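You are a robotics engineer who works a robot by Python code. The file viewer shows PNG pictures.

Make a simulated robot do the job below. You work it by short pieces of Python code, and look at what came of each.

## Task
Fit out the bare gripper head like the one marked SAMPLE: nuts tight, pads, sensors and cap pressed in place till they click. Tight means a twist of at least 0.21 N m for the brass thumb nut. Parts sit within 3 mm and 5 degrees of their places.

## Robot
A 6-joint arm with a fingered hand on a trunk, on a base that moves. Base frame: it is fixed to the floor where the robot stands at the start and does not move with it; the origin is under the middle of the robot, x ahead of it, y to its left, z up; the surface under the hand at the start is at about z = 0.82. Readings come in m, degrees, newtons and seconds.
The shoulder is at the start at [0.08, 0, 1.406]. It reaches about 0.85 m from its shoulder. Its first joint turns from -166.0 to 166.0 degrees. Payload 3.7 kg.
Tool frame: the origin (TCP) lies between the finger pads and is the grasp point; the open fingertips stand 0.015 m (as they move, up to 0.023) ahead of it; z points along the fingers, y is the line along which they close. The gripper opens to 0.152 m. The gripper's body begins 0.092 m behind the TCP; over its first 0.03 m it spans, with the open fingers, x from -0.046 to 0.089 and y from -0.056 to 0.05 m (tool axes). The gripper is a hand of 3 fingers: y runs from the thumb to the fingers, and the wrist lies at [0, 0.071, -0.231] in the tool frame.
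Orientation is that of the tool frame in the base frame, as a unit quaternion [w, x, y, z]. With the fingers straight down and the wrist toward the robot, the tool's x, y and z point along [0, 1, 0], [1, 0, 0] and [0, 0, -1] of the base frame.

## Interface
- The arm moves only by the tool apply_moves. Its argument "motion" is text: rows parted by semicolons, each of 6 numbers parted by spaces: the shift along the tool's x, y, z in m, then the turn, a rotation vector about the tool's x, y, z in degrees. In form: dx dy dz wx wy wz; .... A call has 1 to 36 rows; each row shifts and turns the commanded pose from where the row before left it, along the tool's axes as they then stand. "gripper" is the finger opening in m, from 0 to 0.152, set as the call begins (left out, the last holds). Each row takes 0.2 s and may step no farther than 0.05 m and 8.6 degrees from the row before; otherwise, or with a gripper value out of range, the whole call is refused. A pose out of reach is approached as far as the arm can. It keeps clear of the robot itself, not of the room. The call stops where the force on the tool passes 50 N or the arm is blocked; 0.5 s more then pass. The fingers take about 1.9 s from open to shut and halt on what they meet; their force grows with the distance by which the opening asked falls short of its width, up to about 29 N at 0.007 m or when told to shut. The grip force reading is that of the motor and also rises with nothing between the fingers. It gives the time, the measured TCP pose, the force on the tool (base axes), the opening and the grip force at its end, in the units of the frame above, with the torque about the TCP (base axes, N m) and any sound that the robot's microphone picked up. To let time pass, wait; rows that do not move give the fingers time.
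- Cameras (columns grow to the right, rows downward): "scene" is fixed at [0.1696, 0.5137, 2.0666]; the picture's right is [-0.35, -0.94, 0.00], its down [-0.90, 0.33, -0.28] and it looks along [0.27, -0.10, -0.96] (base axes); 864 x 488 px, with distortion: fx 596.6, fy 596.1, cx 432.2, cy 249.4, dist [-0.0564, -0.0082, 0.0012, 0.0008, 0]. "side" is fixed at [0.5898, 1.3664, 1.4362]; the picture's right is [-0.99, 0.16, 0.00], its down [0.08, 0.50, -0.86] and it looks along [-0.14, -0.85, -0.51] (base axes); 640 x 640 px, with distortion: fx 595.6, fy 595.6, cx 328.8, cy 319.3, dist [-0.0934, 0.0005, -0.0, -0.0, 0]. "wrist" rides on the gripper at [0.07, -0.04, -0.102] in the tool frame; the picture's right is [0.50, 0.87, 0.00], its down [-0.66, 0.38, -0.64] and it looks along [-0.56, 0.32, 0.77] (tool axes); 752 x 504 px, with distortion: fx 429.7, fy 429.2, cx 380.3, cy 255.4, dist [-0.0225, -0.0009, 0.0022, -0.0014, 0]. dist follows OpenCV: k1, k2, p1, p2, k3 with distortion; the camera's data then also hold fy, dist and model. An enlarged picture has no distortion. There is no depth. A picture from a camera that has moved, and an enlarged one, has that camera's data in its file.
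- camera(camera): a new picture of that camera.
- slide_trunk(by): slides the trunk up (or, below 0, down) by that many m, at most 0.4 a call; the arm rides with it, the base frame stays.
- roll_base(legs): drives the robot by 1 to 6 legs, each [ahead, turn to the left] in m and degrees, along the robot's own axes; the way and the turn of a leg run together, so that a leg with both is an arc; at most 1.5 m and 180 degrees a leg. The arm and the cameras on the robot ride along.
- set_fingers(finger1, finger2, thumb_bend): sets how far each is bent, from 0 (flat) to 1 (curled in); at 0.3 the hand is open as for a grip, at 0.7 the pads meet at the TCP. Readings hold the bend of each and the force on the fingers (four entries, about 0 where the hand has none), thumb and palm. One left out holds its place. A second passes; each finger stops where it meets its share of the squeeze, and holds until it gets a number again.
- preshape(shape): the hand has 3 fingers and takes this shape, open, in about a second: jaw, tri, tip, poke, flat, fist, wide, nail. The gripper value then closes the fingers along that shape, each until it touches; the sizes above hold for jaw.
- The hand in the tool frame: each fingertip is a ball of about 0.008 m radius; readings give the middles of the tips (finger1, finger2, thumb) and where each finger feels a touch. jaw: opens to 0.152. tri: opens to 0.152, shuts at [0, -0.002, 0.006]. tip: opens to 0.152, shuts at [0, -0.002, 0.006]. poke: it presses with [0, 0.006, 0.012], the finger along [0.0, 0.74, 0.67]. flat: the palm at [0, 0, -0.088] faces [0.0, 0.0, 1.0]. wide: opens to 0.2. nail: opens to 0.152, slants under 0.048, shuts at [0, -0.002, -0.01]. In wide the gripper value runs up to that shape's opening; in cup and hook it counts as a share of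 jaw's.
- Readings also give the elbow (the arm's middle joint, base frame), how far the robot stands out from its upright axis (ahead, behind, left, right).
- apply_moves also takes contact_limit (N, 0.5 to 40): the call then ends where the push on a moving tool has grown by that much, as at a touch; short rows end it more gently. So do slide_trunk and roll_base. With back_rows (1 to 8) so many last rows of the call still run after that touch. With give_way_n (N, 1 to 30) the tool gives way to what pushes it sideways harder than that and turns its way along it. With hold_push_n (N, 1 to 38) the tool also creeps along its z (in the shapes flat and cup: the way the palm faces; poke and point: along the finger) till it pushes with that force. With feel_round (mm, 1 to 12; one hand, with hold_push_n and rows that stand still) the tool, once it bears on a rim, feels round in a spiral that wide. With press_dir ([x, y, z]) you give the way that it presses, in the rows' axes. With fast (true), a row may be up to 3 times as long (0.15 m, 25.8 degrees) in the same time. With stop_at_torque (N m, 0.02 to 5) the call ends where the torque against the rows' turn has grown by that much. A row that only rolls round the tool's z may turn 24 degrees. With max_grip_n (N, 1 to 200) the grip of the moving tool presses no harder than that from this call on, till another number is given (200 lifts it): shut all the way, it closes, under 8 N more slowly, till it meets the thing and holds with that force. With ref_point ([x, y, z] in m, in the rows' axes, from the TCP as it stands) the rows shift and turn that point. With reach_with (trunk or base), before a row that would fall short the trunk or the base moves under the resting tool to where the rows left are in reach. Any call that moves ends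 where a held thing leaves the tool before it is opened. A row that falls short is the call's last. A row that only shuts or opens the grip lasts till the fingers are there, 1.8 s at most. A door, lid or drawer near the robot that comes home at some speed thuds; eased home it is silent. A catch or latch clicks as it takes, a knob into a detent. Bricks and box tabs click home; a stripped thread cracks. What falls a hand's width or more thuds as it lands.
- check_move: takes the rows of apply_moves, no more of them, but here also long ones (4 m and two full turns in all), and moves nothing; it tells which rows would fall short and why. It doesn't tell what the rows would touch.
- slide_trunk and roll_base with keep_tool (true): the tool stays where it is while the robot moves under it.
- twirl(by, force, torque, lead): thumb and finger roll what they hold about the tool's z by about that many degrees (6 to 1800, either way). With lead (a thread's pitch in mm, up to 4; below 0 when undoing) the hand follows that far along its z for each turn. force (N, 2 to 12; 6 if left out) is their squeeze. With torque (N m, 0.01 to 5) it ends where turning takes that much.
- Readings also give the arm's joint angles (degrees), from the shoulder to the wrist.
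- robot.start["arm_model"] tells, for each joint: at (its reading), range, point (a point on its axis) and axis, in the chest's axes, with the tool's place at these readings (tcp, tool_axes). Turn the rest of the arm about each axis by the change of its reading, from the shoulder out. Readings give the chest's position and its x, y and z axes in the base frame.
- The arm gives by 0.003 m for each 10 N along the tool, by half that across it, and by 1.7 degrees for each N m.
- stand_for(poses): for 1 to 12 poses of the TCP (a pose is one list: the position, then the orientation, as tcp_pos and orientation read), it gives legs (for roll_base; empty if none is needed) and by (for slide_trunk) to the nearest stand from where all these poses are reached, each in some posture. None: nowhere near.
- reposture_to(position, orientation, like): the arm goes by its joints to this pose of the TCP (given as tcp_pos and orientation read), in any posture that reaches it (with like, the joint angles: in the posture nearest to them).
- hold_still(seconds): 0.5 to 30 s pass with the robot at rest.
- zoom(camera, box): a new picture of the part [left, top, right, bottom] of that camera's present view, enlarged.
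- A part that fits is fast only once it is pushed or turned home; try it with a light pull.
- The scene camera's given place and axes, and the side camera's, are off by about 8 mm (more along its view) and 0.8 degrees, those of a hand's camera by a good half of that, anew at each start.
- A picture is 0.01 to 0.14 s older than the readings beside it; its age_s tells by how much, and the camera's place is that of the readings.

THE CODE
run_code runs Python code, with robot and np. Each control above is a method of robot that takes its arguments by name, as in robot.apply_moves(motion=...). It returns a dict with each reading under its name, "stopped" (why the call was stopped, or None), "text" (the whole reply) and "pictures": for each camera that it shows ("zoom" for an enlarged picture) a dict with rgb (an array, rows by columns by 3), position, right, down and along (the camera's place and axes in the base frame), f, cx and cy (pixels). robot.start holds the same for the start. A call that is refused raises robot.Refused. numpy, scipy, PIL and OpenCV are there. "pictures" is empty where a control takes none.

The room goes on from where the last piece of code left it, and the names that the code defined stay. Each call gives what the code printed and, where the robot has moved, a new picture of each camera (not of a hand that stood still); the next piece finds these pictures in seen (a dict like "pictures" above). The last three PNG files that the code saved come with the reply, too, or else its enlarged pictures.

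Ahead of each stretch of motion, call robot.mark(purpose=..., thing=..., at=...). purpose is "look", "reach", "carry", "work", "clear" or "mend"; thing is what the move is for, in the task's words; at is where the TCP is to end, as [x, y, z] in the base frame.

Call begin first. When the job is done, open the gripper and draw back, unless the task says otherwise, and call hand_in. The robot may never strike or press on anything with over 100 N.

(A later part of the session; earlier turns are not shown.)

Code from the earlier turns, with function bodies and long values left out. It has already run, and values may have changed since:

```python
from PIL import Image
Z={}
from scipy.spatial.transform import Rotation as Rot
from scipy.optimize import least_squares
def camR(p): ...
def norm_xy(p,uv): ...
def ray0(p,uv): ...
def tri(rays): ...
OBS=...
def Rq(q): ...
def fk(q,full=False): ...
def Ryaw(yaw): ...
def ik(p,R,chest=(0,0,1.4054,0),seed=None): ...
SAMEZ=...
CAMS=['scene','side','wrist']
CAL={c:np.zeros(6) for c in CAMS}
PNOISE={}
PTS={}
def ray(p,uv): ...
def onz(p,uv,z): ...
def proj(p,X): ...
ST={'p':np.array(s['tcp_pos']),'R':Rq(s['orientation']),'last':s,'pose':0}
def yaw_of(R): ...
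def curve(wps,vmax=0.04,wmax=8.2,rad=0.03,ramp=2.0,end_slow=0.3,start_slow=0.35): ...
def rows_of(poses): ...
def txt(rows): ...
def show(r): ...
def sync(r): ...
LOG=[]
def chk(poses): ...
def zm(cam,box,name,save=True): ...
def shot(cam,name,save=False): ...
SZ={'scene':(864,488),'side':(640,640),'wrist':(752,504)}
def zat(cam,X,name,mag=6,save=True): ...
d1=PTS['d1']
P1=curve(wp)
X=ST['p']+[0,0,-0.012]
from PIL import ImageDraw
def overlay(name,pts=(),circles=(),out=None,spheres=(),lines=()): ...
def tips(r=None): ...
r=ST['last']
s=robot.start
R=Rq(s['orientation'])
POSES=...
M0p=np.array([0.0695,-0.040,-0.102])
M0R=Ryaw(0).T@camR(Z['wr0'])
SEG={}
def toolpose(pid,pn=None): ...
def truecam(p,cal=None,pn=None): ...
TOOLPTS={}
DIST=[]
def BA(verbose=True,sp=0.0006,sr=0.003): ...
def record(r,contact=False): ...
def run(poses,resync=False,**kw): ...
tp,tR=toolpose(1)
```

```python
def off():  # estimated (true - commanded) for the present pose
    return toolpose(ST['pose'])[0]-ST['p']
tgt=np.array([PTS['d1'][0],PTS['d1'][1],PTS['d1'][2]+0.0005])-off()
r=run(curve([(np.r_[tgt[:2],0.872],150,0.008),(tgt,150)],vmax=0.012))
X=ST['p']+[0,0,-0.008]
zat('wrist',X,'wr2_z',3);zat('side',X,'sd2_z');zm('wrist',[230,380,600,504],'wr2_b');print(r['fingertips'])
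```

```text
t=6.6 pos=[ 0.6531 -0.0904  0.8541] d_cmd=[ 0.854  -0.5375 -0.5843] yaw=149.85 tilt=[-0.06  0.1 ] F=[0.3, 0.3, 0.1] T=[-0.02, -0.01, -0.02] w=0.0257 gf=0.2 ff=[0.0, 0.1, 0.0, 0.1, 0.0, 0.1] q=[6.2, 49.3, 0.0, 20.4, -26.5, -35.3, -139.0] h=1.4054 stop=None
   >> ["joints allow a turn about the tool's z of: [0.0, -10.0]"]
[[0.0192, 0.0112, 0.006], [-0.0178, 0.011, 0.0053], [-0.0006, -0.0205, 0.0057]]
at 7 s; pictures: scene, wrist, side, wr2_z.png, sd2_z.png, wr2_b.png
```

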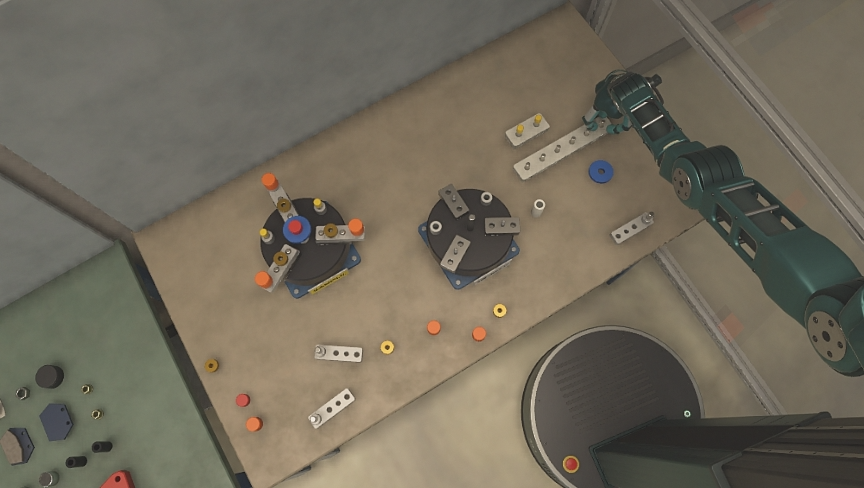

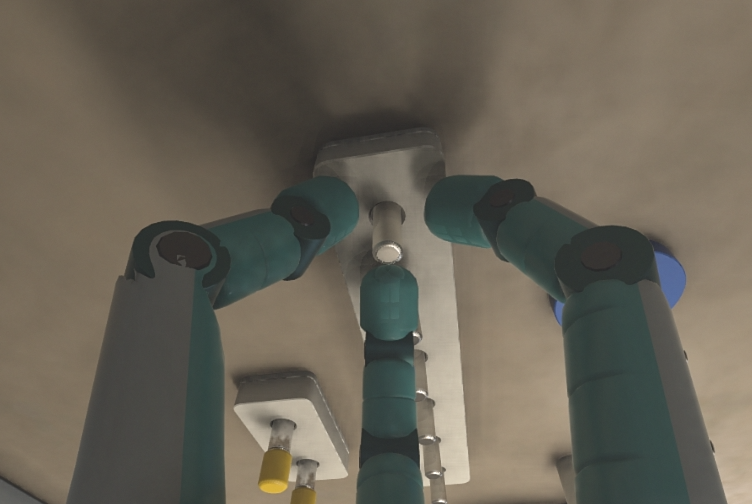

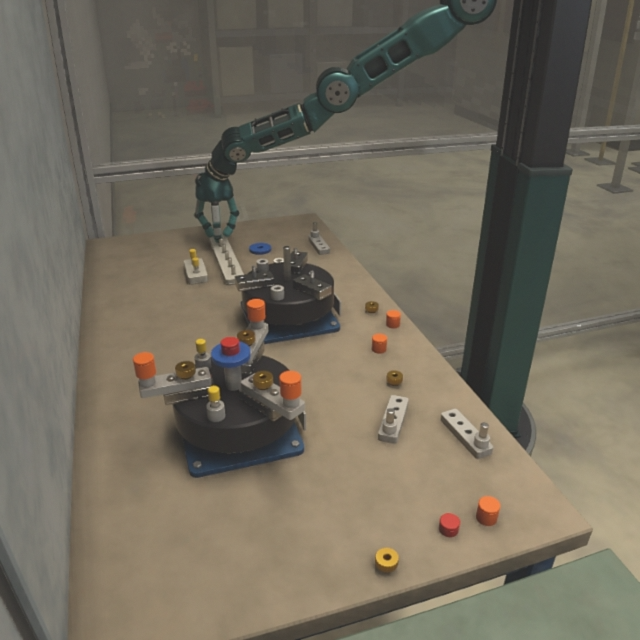

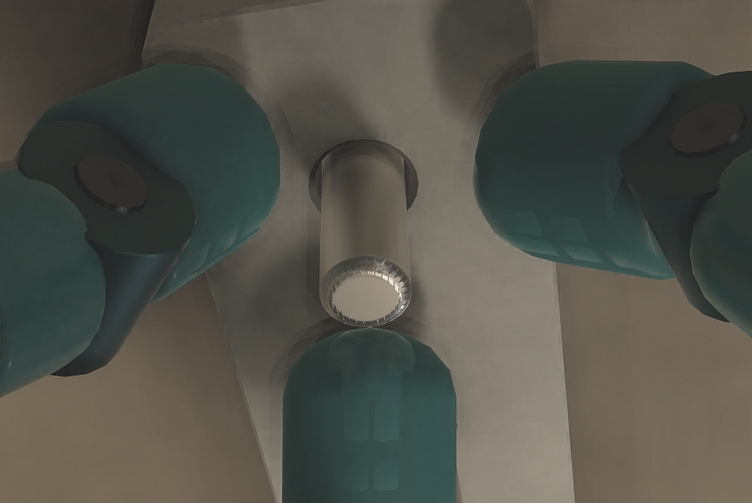

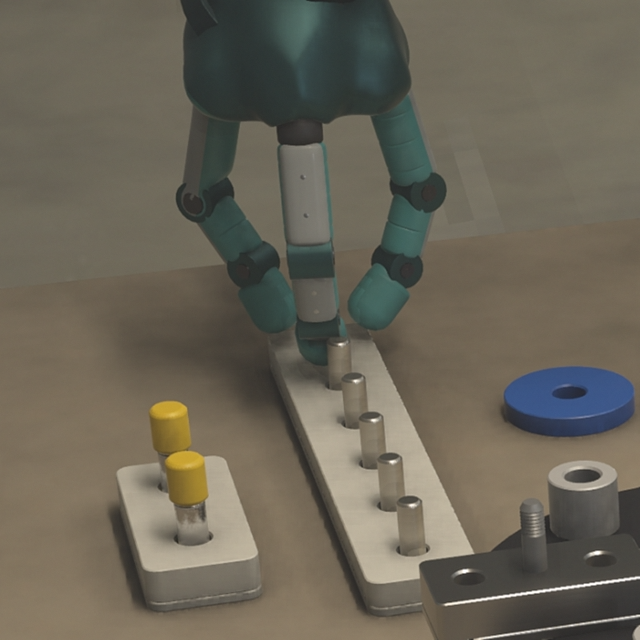

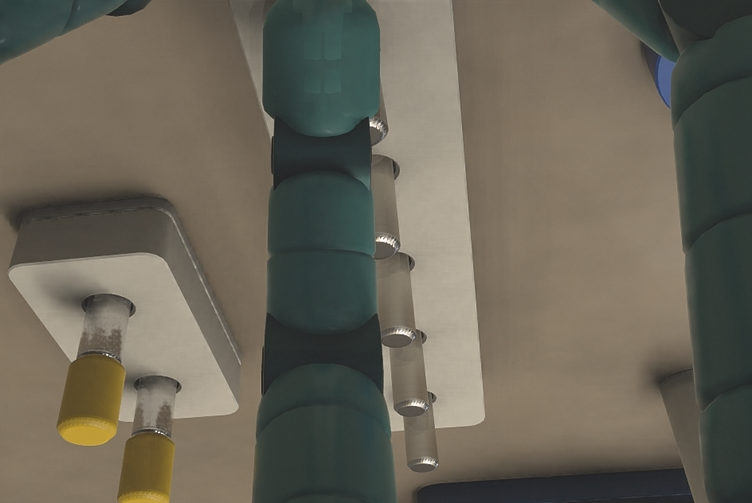

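```python
OBS['d1'].append(('wr2_z',365,297));OBS['r1'].append(('wr2_z',363.5,184))
OBS['d4'].append(('wr2_b',398,338));OBS['d5'].append(('wr2_b',411,409));OBS['d6'].append(('wr2_b',423,465));OBS['sen1'].append(('wr2_b',86,431,2))
def hold(n=1): return [(ST['p'].copy(),ST['yaw'])]*n
r=run(hold(1),gripper=0.0,max_grip_n=15)
print(r['fingertips'],r['bend']);print(r['text'])
X=ST['p']+[0,0,-0.008]
p=zat('wrist',X,'wr3_z',3);p=zat('side',X,'sd3_z')
```

```text
t=8.0 pos=[ 0.6533 -0.0904  0.8541] d_cmd=[ 1.054  -0.5375 -0.5843] yaw=149.85 tilt=[-0.06  0.1 ] F=[0.0, -0.3, 0.6] T=[-0.01, 0.01, -0.02] w=0.0064 gf=14.7 ff=[12.9, 13.7, 0.0, 0.1, 12.6, 0.0] q=[6.2, 49.2, 0.0, 20.5, -26.5, -35.3, -139.0] h=1.4054 stop=None
   >> ['mean force: [0.12, -0.02, 0.13]', 'touch: [[0.0031, 0.0029, 0.0058], [-0.0047, 0.0033, 0.006], [-0.0009, -0.0062, 0.0059]]', "joints allow a turn about the tool's z of: [0.0, -10.0]"]
[[0.0083, 0.0056, 0.0054], [-0.0099, 0.0059, 0.0057], [0.0003, -0.01, 0.0054]] [0.7, 0.69, 0.68]
time_s: 8.0
tcp_pos: [0.6533, -0.0904, 0.8541]
orientation: [0.0, -0.499, 0.867, 0.001]
ft_force: [0.0, -0.3, 0.6]
mean force: [0.12, -0.02, 0.13]
torque: [-0.01, 0.01, -0.02]
width: 0.0064
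finger_force: 14.7
shape: tip
bend: [0.7, 0.69, 0.68]
finger forces: [12.9, 13.7, 0.0, 0.1, 12.6, 0.0]
fingertips: [[0.0083, 0.0056, 0.0054], [-0.0099, 0.0059, 0.0057], [0.0003, -0.01, 0.0054]]
touch: [[0.0031, 0.0029, 0.0058], [-0.0047, 0.0033, 0.006], [-0.0009, -0.0062, 0.0059]]
joint angles: [6.2, 49.2, 0.0, 20.5, -26.5, -35.3, -139.0]
elbow: [0.3594, -0.031, 1.21]
joints allow a turn about the tool's z of: [0.0, -10.0]
trunk travel left (down, up): [-0.766, 0.074]
robot x, y, heading: [-0.0021, -0.002, 0.1]
stands out: [0.708, 0.268, 0.304, 0.304]
chest position: [-0.0002, -0.0004, 1.4054]
chest axes: [[1.0, 0.0, -0.0002], [0.0, 1.0, 0.0], [0.0002, 0.0, 1.0]]
at 8 s; pictures: scene, wrist, side, wr3_z.png, sd3_z.png
```

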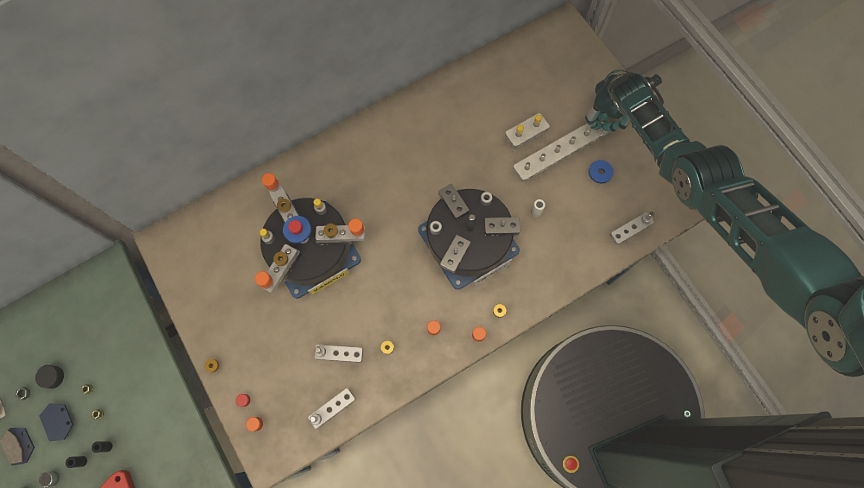

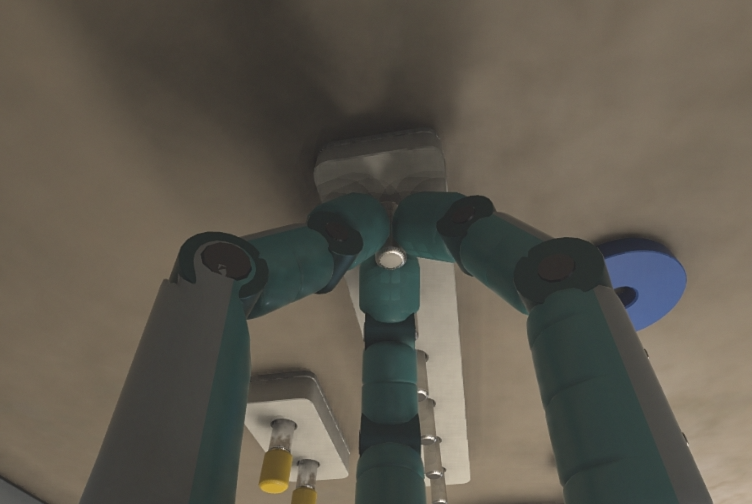

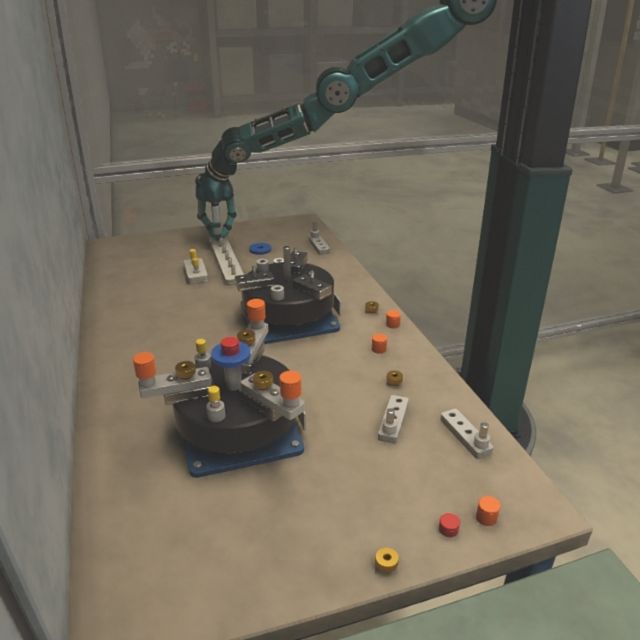

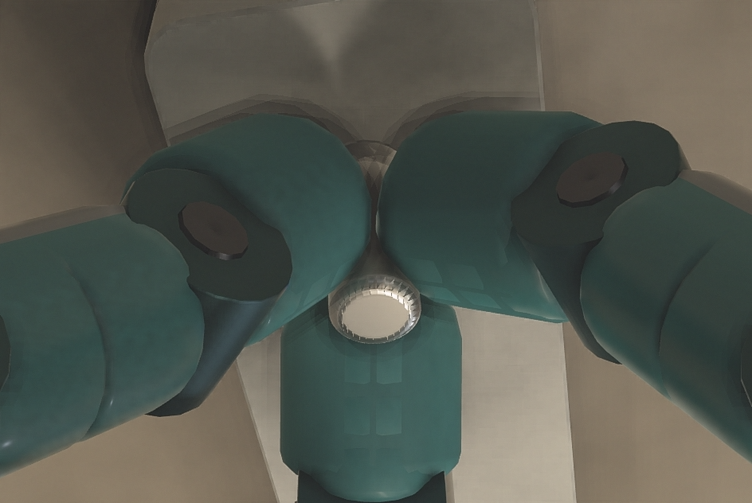

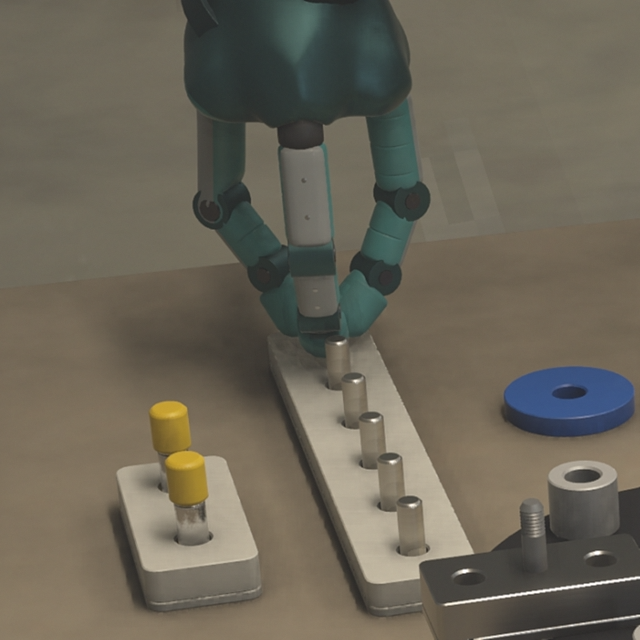

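```python
robot.mark(purpose='carry',thing='dowel 1 to the outer hole of the near slide',at=[float(PTS['B_out'][0]),float(PTS['B_out'][1]),0.94])
r=run(curve([(ST['p']+[0,0,0.036],150)],vmax=0.015))
print(r['fingertips'])
X=ST['p']+[0,0,-0.012]
p=zat('wrist',X,'wr4_z',4);p=zat('side',X,'sd4_z');p=zat('scene',X,'sc4_z')
```

```text
t=9.4 pos=[ 0.6516 -0.0912  0.892 ] d_cmd=[-0.646  -1.3375  1.3157] yaw=149.85 tilt=[-0.06  0.1 ] F=[0.0, -0.3, -0.6] T=[0.03, -0.02, -0.03] w=0.0065 gf=14.4 ff=[13.0, 14.0, 0.0, 0.1, 12.7, 0.1] q=[6.3, 42.4, 0.0, 43.2, -19.7, -49.9, -148.2] h=1.4054 stop=None
   >> ['touch: [[0.0029, 0.0036, 0.0057], [-0.0044, 0.0024, 0.0054], [-0.0008, -0.0047, 0.0058]]', "joints allow a turn about the tool's z of: [30.0, -10.0]"]
[[0.0083, 0.0056, 0.0054], [-0.0099, 0.0059, 0.0057], [0.0003, -0.01, 0.0054]]
at 9 s; pictures: scene, wrist, side, wr4_z.png, sd4_z.png, sc4_z.png
```

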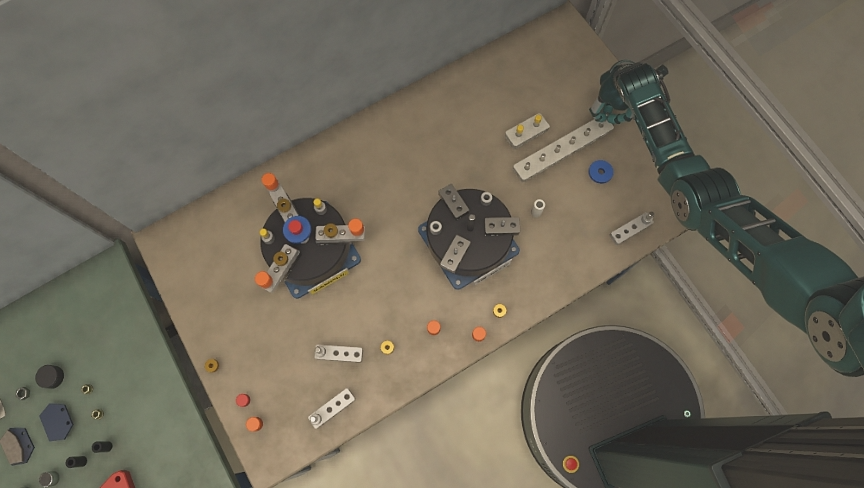

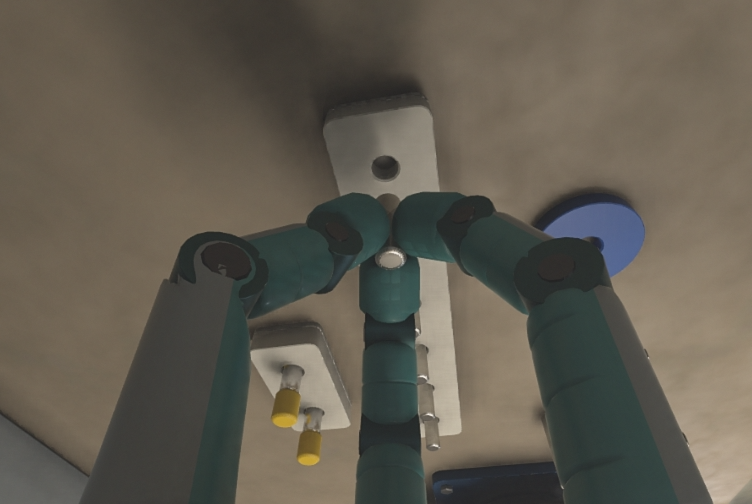

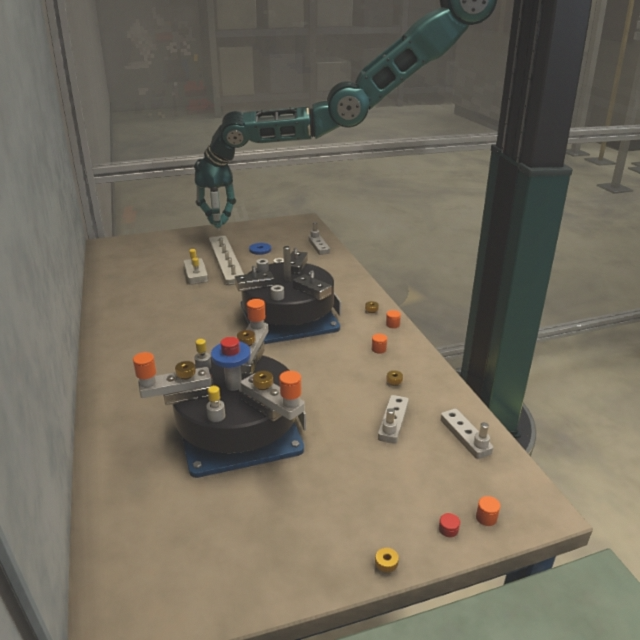

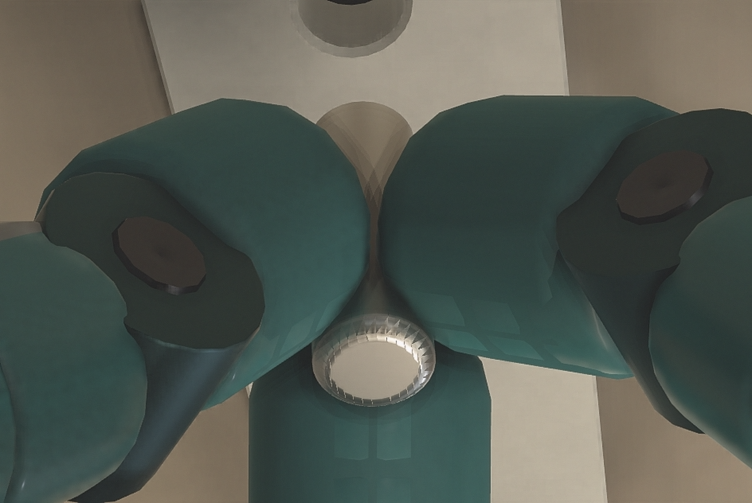

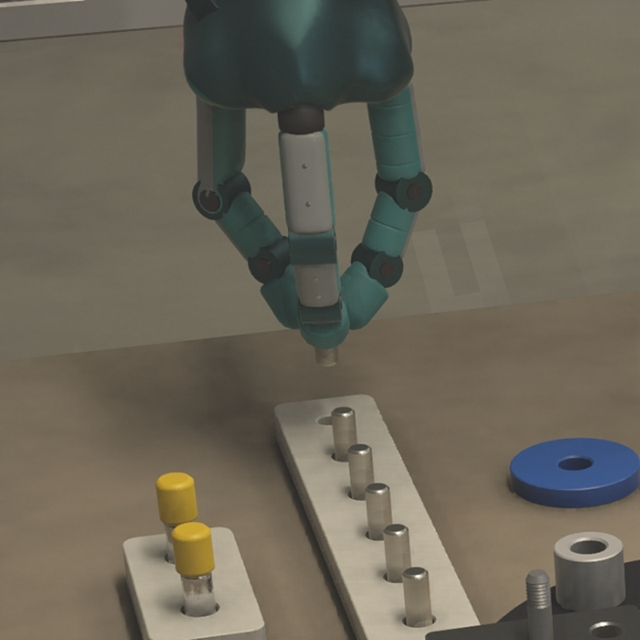

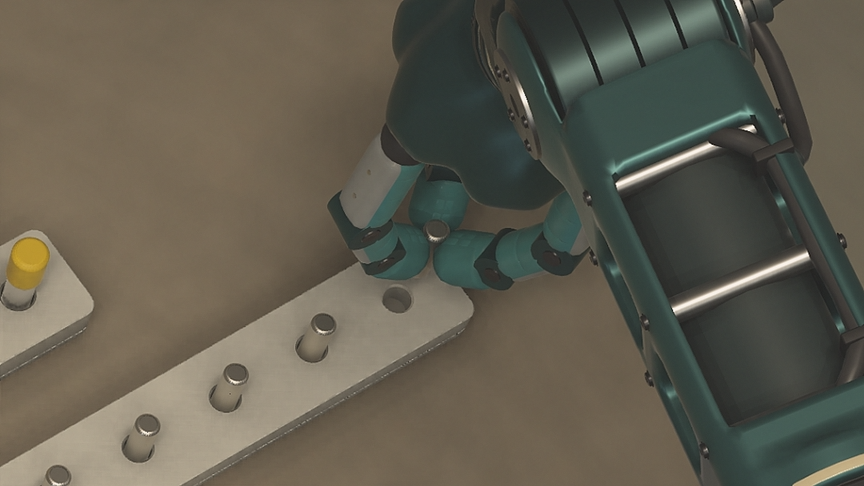

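```python
p=zm('wrist',[323,140,448,224],'wr4_a');p=zm('wrist',[255,355,480,505],'wr4_b');p=zm('wrist',[520,180,680,287],'wr4_c')
```

```text
Traceback (most recent call last):
  File "code19", line 2, in <module>
    p=zm('wrist',[323,140,448,224],'wr4_a');p=zm('wrist',[255,355,480,505],'wr4_b');p=zm('wrist',[520,180,680,287],'wr4_c')
                                              ~~^^^^^^^^^^^^^^^^^^^^^^^^^^^^^^^^^^^
  File "code12", line 58, in zm
    r=robot.zoom(camera=cam,box=[float(b) for b in box])
Refused: 505.0 is not a number from 0 to 504
at 9 s; pictures: wr4_a.png
```

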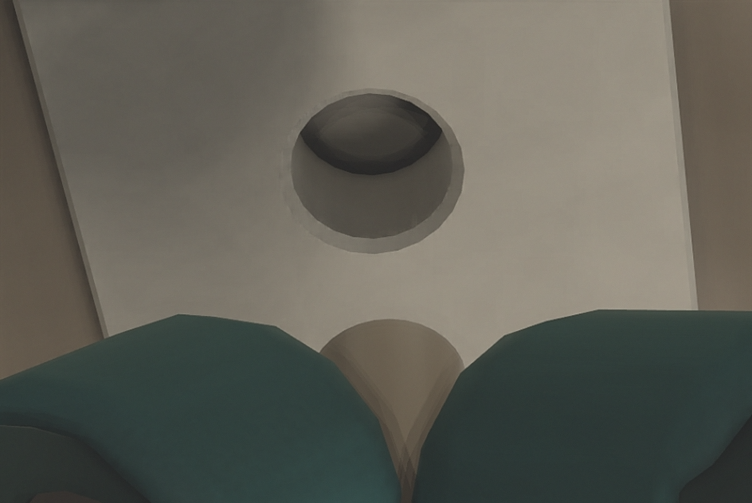

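```python
from scipy.ndimage import gaussian_filter,map_coordinates
def fitc(name,X,r,uv=None,search=8,arc=None,fitr=True,pol=0,its=3,sig=1.0):
    """fit a level circle (centre height X[2]); returns centre, radius, pixel of centre, rms, inlier share"""
    p=Z[name]
    if '_g' not in p: p['_g']=[gaussian_filter(p['rgb'][:,:,c].astype(float),sig) for c in range(3)]
    X=np.array(X,float)
    if uv is not None: X=onz(p,uv,X[2])
    t=np.radians(np.arange(0,360,3.0));U=np.c_[np.cos(t),np.sin(t),0*t]
    if arc is not None:
        d=proj(p,X+r*U)-proj(p,X);a=np.degrees(np.arctan2(d[:,1],d[:,0]))
        m=np.zeros(len(t),bool)
        for lo,hi in arc: m|=((a-lo)%360)<=((hi-lo)%360)
        U=U[m]
    for it in range(its):
        c=proj(p,X+r*U);T=np.c_[-U[:,1],U[:,0],U[:,2]];tg=proj(p,X+r*U+1e-5*T)-c;tg/=np.linalg.norm(tg,axis=1)[:,None]
        n=np.c_[tg[:,1],-tg[:,0]];n*=np.sign(((c-proj(p,X))*n).sum(1))[:,None]
        sr=max(2.0,search/(2**it));ss=np.arange(-sr,sr+.01,.25)
        q=c[:,None,:]+ss[None,:,None]*n[:,None,:]
        v=np.array([map_coordinates(g,[q[...,1],q[...,0]],order=1,mode='nearest') for g in p['_g']])
        g=np.gradient(v,axis=2);g=np.sqrt((g**2).sum(0)) if pol==0 else np.maximum(pol*g.sum(0),0)
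        j=g.argmax(1);w=g.max(1);w=np.minimum(w/ (np.median(w)+1e-9),1.0);e=q[np.arange(len(U)),j]
        def f(x): return w*((proj(p,np.r_[X[:2]+x[:2]/1000,X[2]]+(r+(x[2]/1000 if fitr else 0))*U)-e)*n).sum(1)
        s_=least_squares(f,np.zeros(3),loss='cauchy',f_scale=0.7)
        X=np.r_[X[:2]+s_.x[:2]/1000,X[2]];r=r+(s_.x[2]/1000 if fitr else 0)
    return X,r,proj(p,X),np.sqrt(np.median(s_.fun**2)),(np.abs(s_.fun)<1.2).mean()
def crop(items,out,half=60,S=3,cols=6):
    tiles=[];t=np.linspace(0,2*np.pi,37)
    for name,X,r,lab in items:
        p=Z[name];c=proj(p,X);uv=proj(p,X+r*np.c_[np.cos(t),np.sin(t),0*t]);h=int(max(np.abs(uv-c).max()*1.6,14));u0,v0=int(c[0])-h,int(c[1])-h
        k=220/(2*h);im=Image.fromarray(p['rgb']).crop((u0,v0,u0+2*h,v0+2*h)).resize((220,220),Image.BICUBIC);d=ImageDraw.Draw(im)
        for a in (uv-[u0,v0]+.5)*k-.5: d.ellipse([a[0]-.8,a[1]-.8,a[0]+.8,a[1]+.8],fill=(0,255,0))
        d.text((2,2),lab,fill=(255,255,0));tiles.append(im)
    cols=min(cols,len(tiles));M=Image.new('RGB',(220*cols,220*((len(tiles)+cols-1)//cols)))
    for i,im in enumerate(tiles): M.paste(im,(220*(i%cols),220*(i//cols)))
    M.save(out+'.png')
def setobs(k,name,uv,sig=None):
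    OBS[k]=[o for o in OBS.get(k,[]) if o[0]!=name]+[(name,float(uv[0]),float(uv[1]))+((sig,) if sig else ())]
it=[]
for k in ['A_out','A_in','B_in','B_out','C_in','C_out','S1','S2']:
    for o in list(OBS[k]):
        X,r,uv,e,fr=fitc(o[0],PTS[k],0.0057,uv=o[1:3],search=3)
        print(k,o[0],uv-np.array(o[1:3]),round(r*2000,2),round(e,2),round(fr,2));it.append((o[0],X,r,k));setobs(k,o[0],uv,0.4)
X,r,uv,e,fr=fitc('wr4_a',PTS['r1'],0.0062,uv=(371,171),search=5,arc=[(-90,130)]);print(uv,r,e,fr);it.append(('wr4_a',X,r,'r1'));setobs('r1','wr4_a',uv)
crop(it,'c')
p=zm('wrist',[255,354,480,504],'wr4_b',True);p=zm('wrist',[520,180,680,287],'wr4_c',True)
```

```text
A_out sc_b1 [-0.3236  0.5617] 11.81 0.24 0.82
A_out sd_b1 [1.2497 1.5404] 9.81 0.23 1.0
A_in sc_b1 [-0.1932  0.604 ] 11.89 0.2 0.87
A_in sd_b1 [1.0746 2.0462] 9.77 0.21 1.0
B_in sc_b1 [-0.174  0.209] 11.88 0.22 0.88
B_in sd_b1 [0.3075 0.4249] 9.55 0.19 1.0
B_out sc_b1 [-0.3302  0.2397] 11.89 0.24 0.93
B_out sd_b1 [-1.5652  0.4191] 11.7 0.22 0.91
C_in sc_b1 [-0.322  0.04 ] 11.95 0.02 0.99
C_in sd_b1 [0.1899 2.2136] 9.81 0.27 1.0
C_out sc_b2 [0.083  0.5238] 11.93 0.03 0.93
C_out sd_b1 [0.4501 1.4942] 9.81 0.24 1.0
S1 sc_b1 [0.2505 0.6722] 12.6 0.18 1.0
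S1 sd_b1 [-0.2559  1.3323] 11.87 0.25 0.98
S2 sc_b1 [-0.0424  1.3068] 12.67 0.22 0.96
S2 sd_b1 [-0.3438  1.2497] 11.98 0.24 1.0
[373.5187 175.0071] 0.006294797893535106 0.5338076638850691 0.7945205479452054
at 9 s; pictures: c.png, wr4_b.png, wr4_c.png
```

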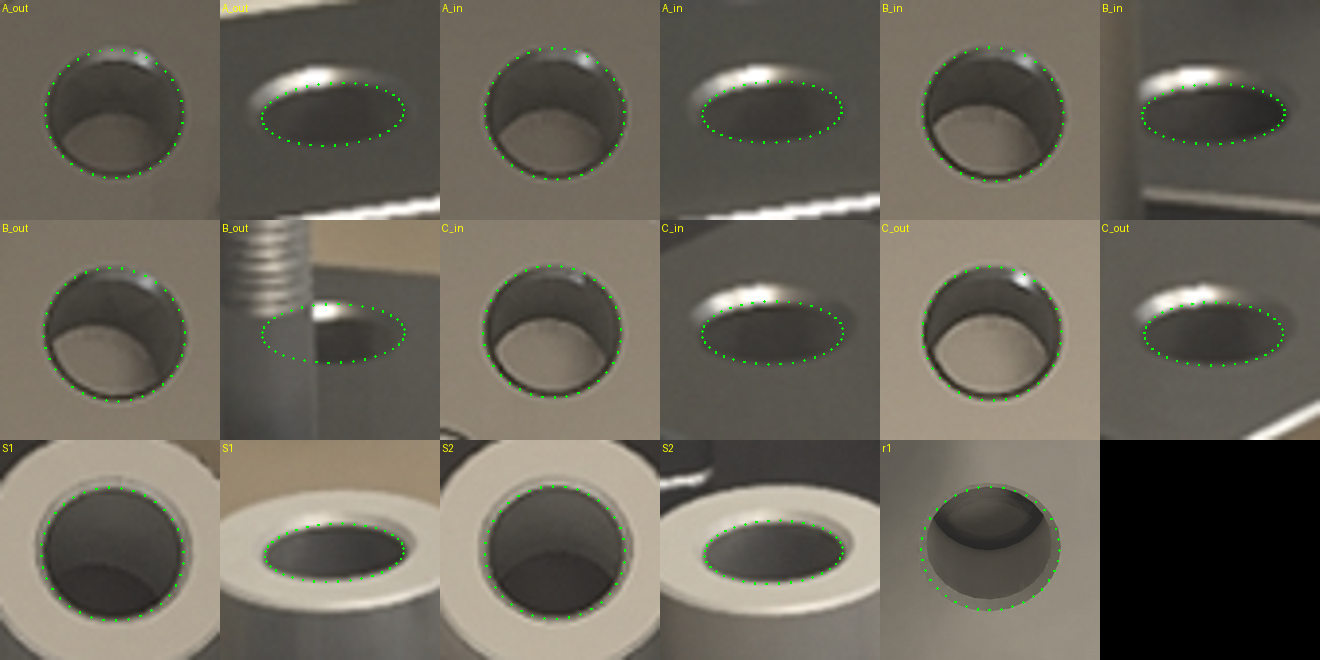

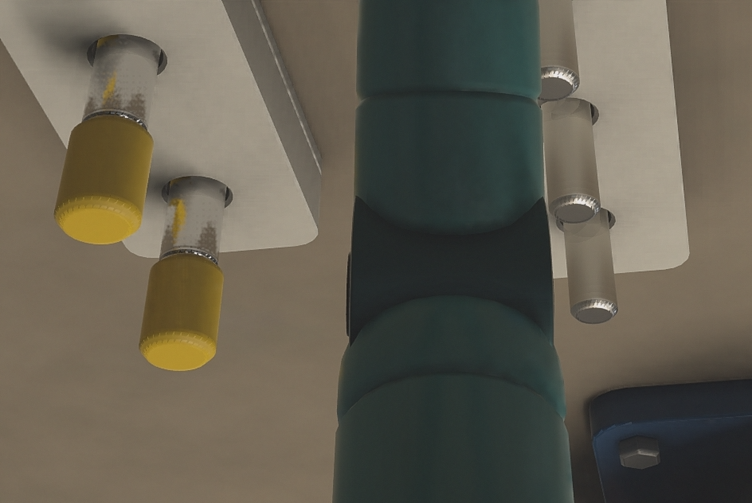

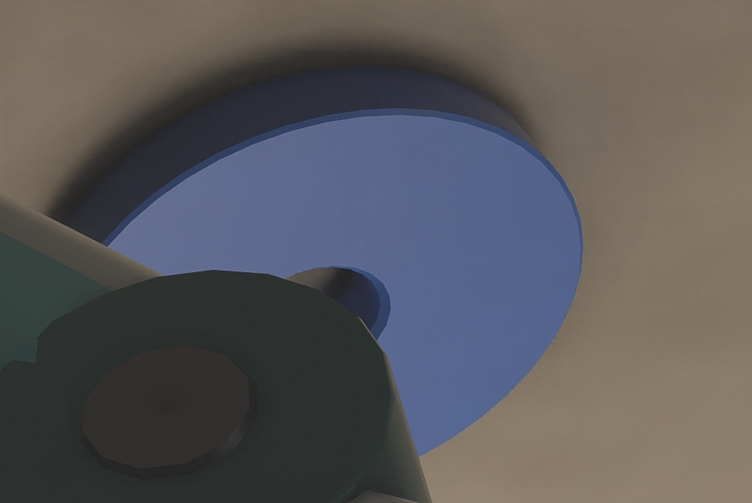

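```python
for k in ['A_out','A_in','C_in','C_out','S1','S2']:
    o=[o for o in OBS[k] if o[0]=='sd_b1'][0];setobs(k,'sd_b1',(o[1]-0.3,o[2]-1.2),0.6)
setobs('B_in','sd_b1',(366,169.5),1.0);setobs('B_out','sd_b1',(398.5,116),1.5)
setobs('r1','wr4_a',(371.5,172.5))
setobs('d5','wr4_b',(575,212));setobs('d6','wr4_b',(594,314));setobs('sen1','wr4_b',(98,225),2);setobs('sen2','wr4_b',(177.5,354),2)
X,r,uv,e,fr=fitc('wr4_c',PTS['disc'],0.0245,search=25,arc=[(190,60)],its=5);print(uv,r,e,fr);it=[('wr4_c',X,r,'disc')]
OBS['h4']=[('wr4_z',374,367),('sc4_z',436.5,228.5)];TOOLPTS['h4']=(4,np.array([-0.0005,0.0003,0]),np.array([.0008,.0008,.005]))
BA()
tp,tR=toolpose(4);print('top in tool',tR.T@(PTS['h4']-tp))
for pid in (1,2): tp,tR=toolpose(pid);print(pid,tR.T@(PTS['d1']-tp))
def tool_on(name,uv,zt):
    o,d=ray(name,uv);tp,tR=toolpose(Z[name]['pose']);o=tR.T@(o-tp);d=tR.T@d;return o+d*(zt-o[2])/d[2]
for L in (0.028,0.030,0.032): print(L,tool_on('wr4_a',(391,319),L))
tp,tR=toolpose(4)
overlay('sd4_z',circles=[(tp+[0,0,-0.030],0.0045),(tp+[0,0,0],0.0045)])
print({k:PTS[k] for k in ['B_out','B_in','A_out','A_in','post','r1','d2']})
```

```text
[312.7381 323.2548] 0.02707981054382392 0.2209504050173715 0.9054054054054054
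rms 0.469153546257553
scene [  4.0682  -1.507  -19.2031] [ 0.0965 -0.2541  1.2719]
side [-2.3888 -1.5032 16.5105] [ 0.2266 -0.3899 -0.5668]
wrist [ 5.6153 -6.887  -2.3083] [-0.3816  0.0563 -0.3099]
pose 0 [ 0.1835 -0.3308  0.4224] [-0.0142 -0.0211 -0.0042]
pose 1 [ 0.945  -0.6855  1.0368] [ 0.0466  0.052  -0.0016]
pose 2 [ 0.0417 -0.4475  0.3991] [ 0.0853  0.0083 -0.078 ]
pose 4 [-0.4778 -1.3086  0.2785] [-0.007   0.0555 -0.0515]
seg {0: array([ 0.1524, -0.6508,  0.504 ])}
top in tool [-0.0008  0.0007 -0.0012]
1 [-0.0009  0.0021  0.032 ]
2 [-0.0001 -0.0008  0.0001]
0.028 [ 0.0044 -0.0031  0.028 ]
0.03 [ 0.0034 -0.0024  0.03  ]
0.032 [ 0.0023 -0.0018  0.032 ]
{'B_out': array([0.4792, 0.2221, 0.9212]), 'B_in': array([0.4944, 0.2632, 0.9212]), 'A_out': array([0.5959, 0.3191, 0.9212]), 'A_in': array([0.5527, 0.3117, 0.9212]), 'post': array([0.5094, 0.3044, 0.9747]), 'r1': array([ 0.6531, -0.0909,  0.8346]), 'd2': array([ 0.6459, -0.0494,  0.8551])}
at 9 s; pictures: sd4_z_o.png
```

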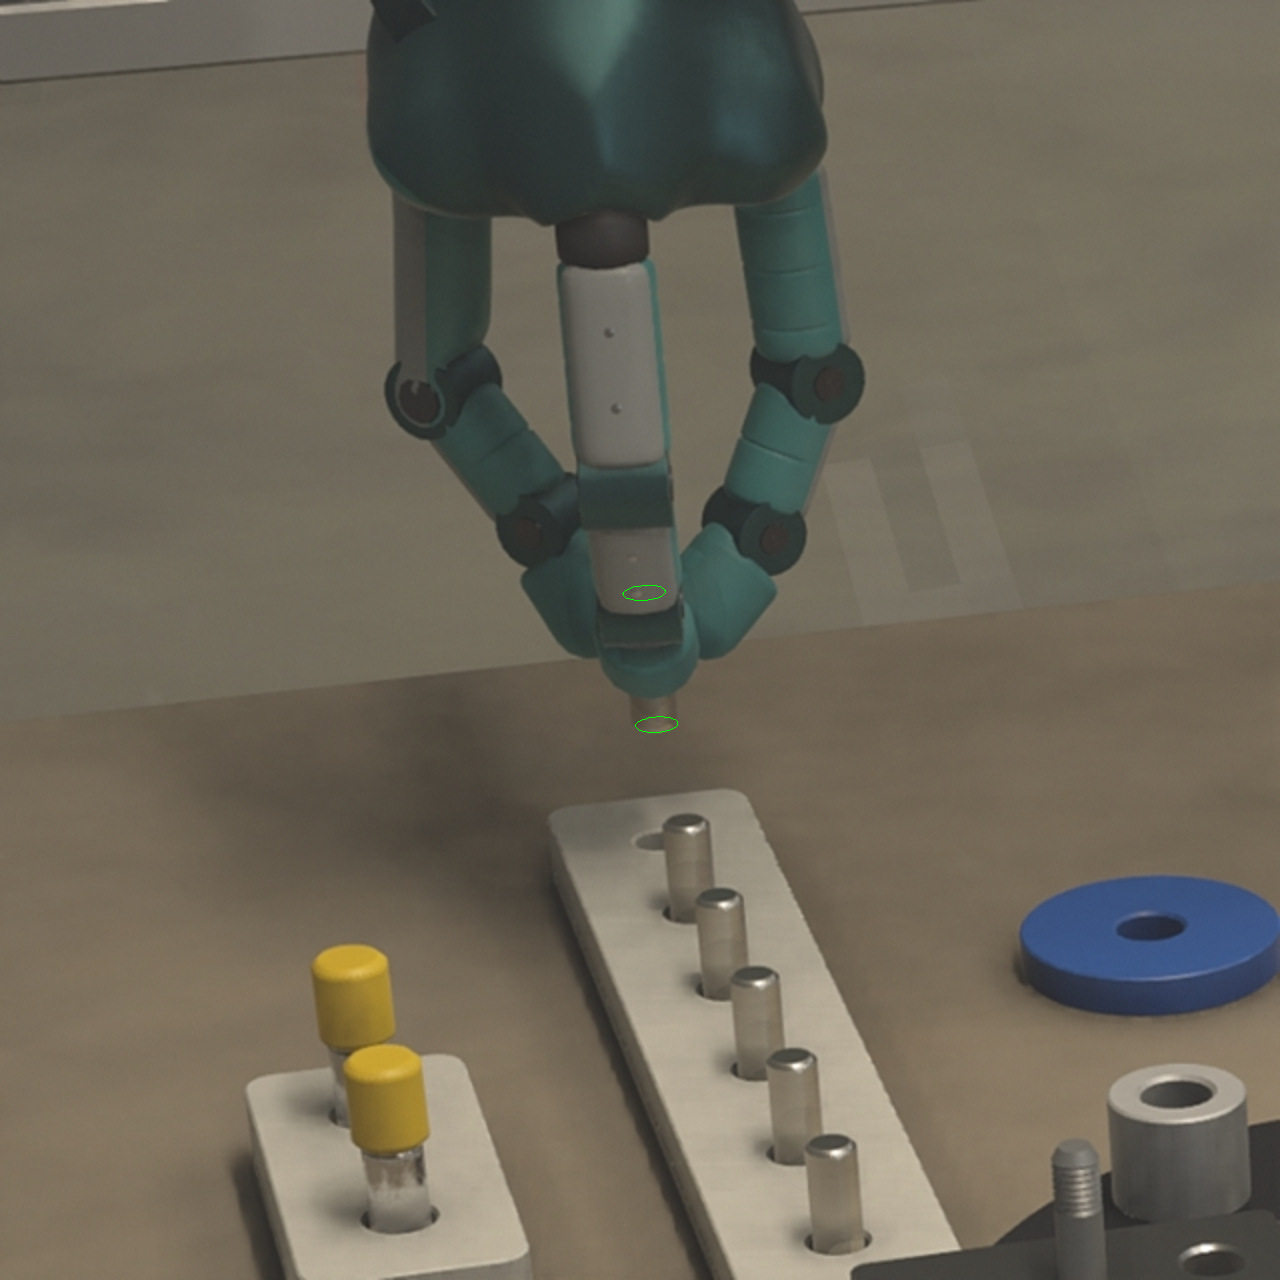

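```python
def cmd_of(X): return np.array(X,float)-SEG.get(ST['seg'],np.zeros(3))
H=PTS['B_out'];p0=ST['p']
tg=cmd_of(H+[0,0,0.039])
P=curve([(p0+[-0.015,0.02,0.05],152,0.05),(np.r_[tg[:2]+[0.01,-0.02],0.992],188,0.04),(tg+[0,0,0.012],190,0.01),(tg,190)])
chk(P)
r=run(P)
X=ST['p']+[0,0,-0.03]
p=zat('wrist',X,'wr5_z',4);p=zat('side',X,'sd5_z');p=zat('scene',X,'sc5_z')
```

```text
13 rows; every row is in reach
fingertips at the last pose, as now bent (base frame): [[0.475, 0.213, 0.954], [0.471, 0.23, 0.954], [0.489, 0.223, 0.955]]
t=12.4 pos=[0.4779 0.221  0.9604] d_cmd=[-1.1668 -1.7889  0.6904] yaw=189.98 tilt=[ 0. -0.] F=[-0.9, -0.1, 0.6] T=[0.03, -0.01, 0.0] w=0.0059 gf=15.5 ff=[13.0, 14.6, 0.0, 0.0, 12.9, 0.0] q=[-32.5, 18.8, 0.0, 100.3, -14.5, -81.5, -160.3] h=1.4054 stop=None
   >> ['touch: [[0.0032, 0.002, 0.0061], [-0.0058, 0.003, 0.0063], [-0.0016, -0.0052, 0.0062]]', "joints allow a turn about the tool's z of: [70.0, -10.0]"]
at 12 s; pictures: scene, wrist, side, wr5_z.png, sd5_z.png, sc5_z.png
```

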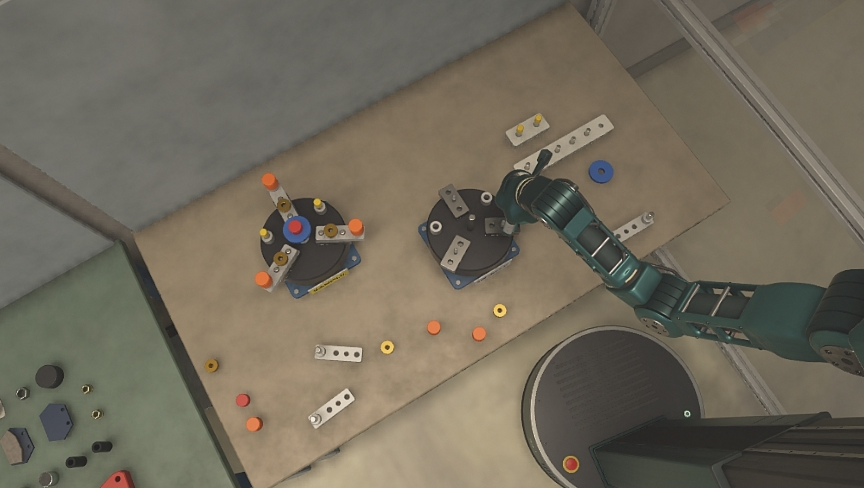

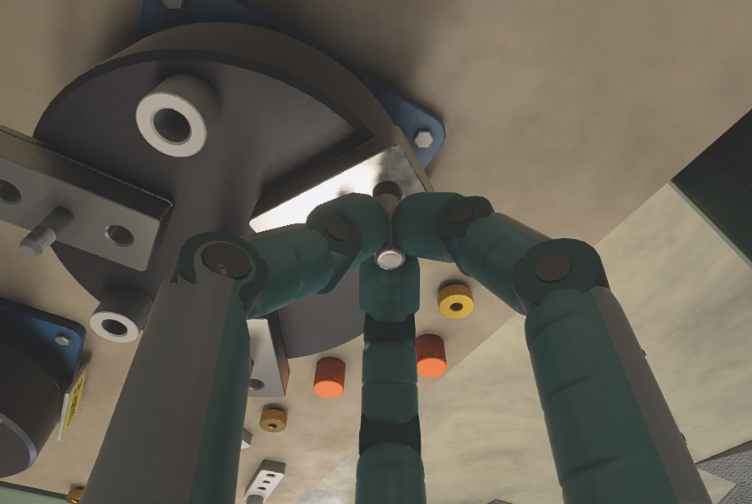

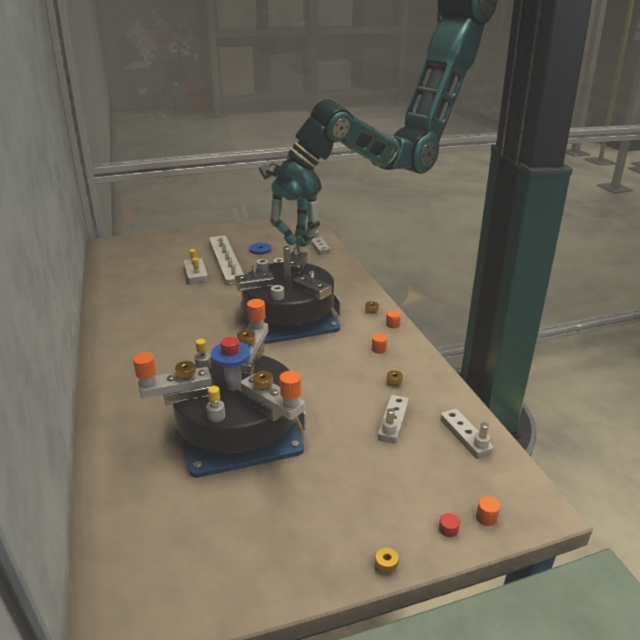

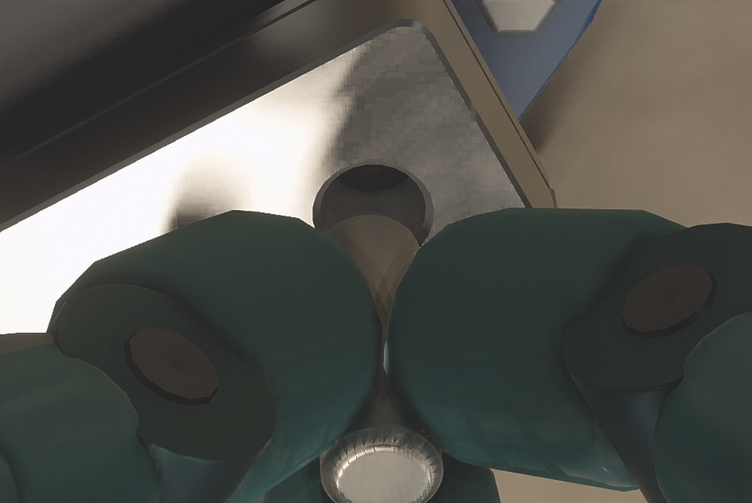

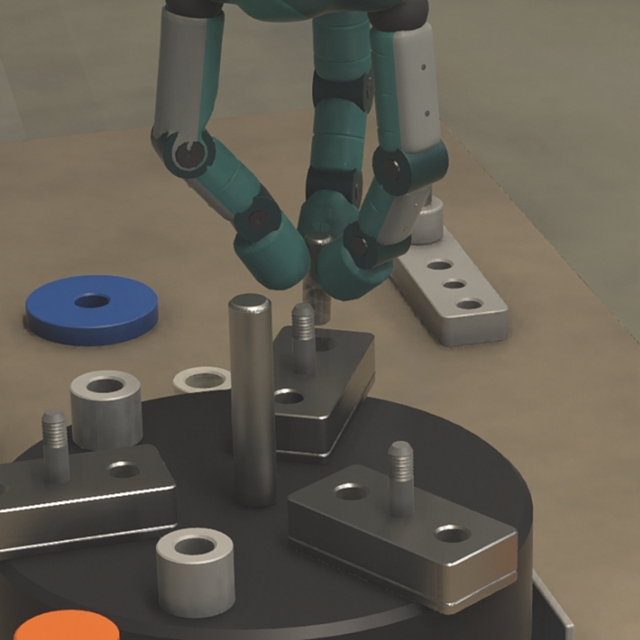

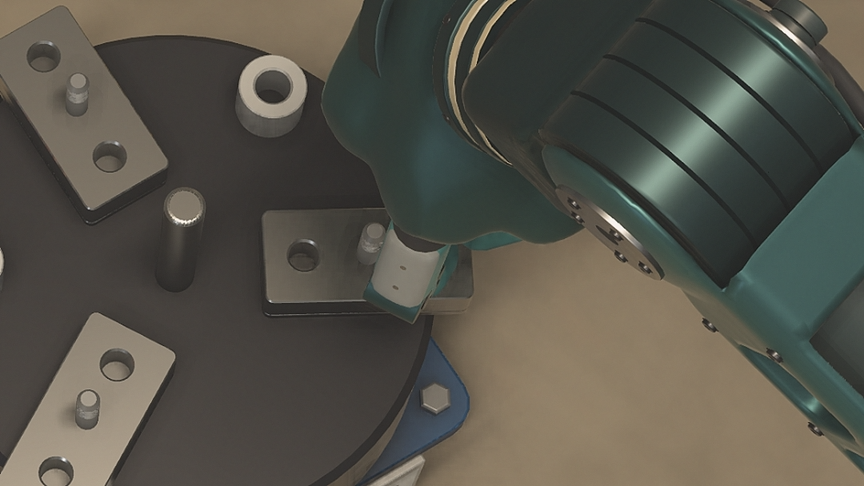

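```python
def wzoom(X,name,mag=4):
    u,v=proj(dict(Z['wr1'],pose=ST['pose']),np.array(X,float));W,H=SZ['wrist'];w,h=W/mag/2,H/mag/2
    u=np.clip(u,w,W-w);v=np.clip(v,h,H-h)
    return zm('wrist',[int(u-w),int(v-h),int(u+w),int(v+h)],name,False)
RAD={k:0.00595 for k in ['A_out','A_in','B_in','B_out','C_in','C_out']};RAD.update(S1=0.0117,S2=0.0117)
def meas(keys,search=14,add=True,out='c',mag=4):
    it=[]
    for k in keys:
        arc=None
        if isinstance(k,tuple): k,arc=k
        n=f"w{ST['pose']}_{k}";wzoom(PTS[k],n,mag)
        X,r,uv,e,fr=fitc(n,PTS[k],RAD[k],search=search,arc=arc,its=2,fitr=False)
        X,r,uv,e,fr=fitc(n,X,RAD[k],search=4,arc=arc,its=2,fitr=arc is None)
        print(k,'d',((X-PTS[k])*1000).round(2),'dia',round(r*2000,2),'rms',round(e,2),'in',round(fr,2));it.append((n,X,r,k))
        if add and fr>0.5: setobs(k,n,uv,1.0 if arc is None else 1.5)
    crop(it,out)
meas(['S1',('S2',[(0,200)]),'A_in',('A_out',[(-110,110)]),('B_out',[(165,15)])])
p=zm('wrist',[230,260,500,440],'wr5_b')
```

```text
S1 d [-0.83  0.98  0.  ] dia 23.67 rms 0.19 in 1.0
S2 d [-0.93  2.02  0.  ] dia 23.4 rms 0.46 in 0.9
A_in d [-0.92  1.58  0.  ] dia 11.97 rms 0.07 in 0.99
A_out d [-1.06  1.33  0.  ] dia 11.9 rms 0.21 in 1.0
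B_out d [-0.81  1.82  0.  ] dia 11.9 rms 0.76 in 0.72
at 12 s; pictures: c.png, wr5_b.png
```

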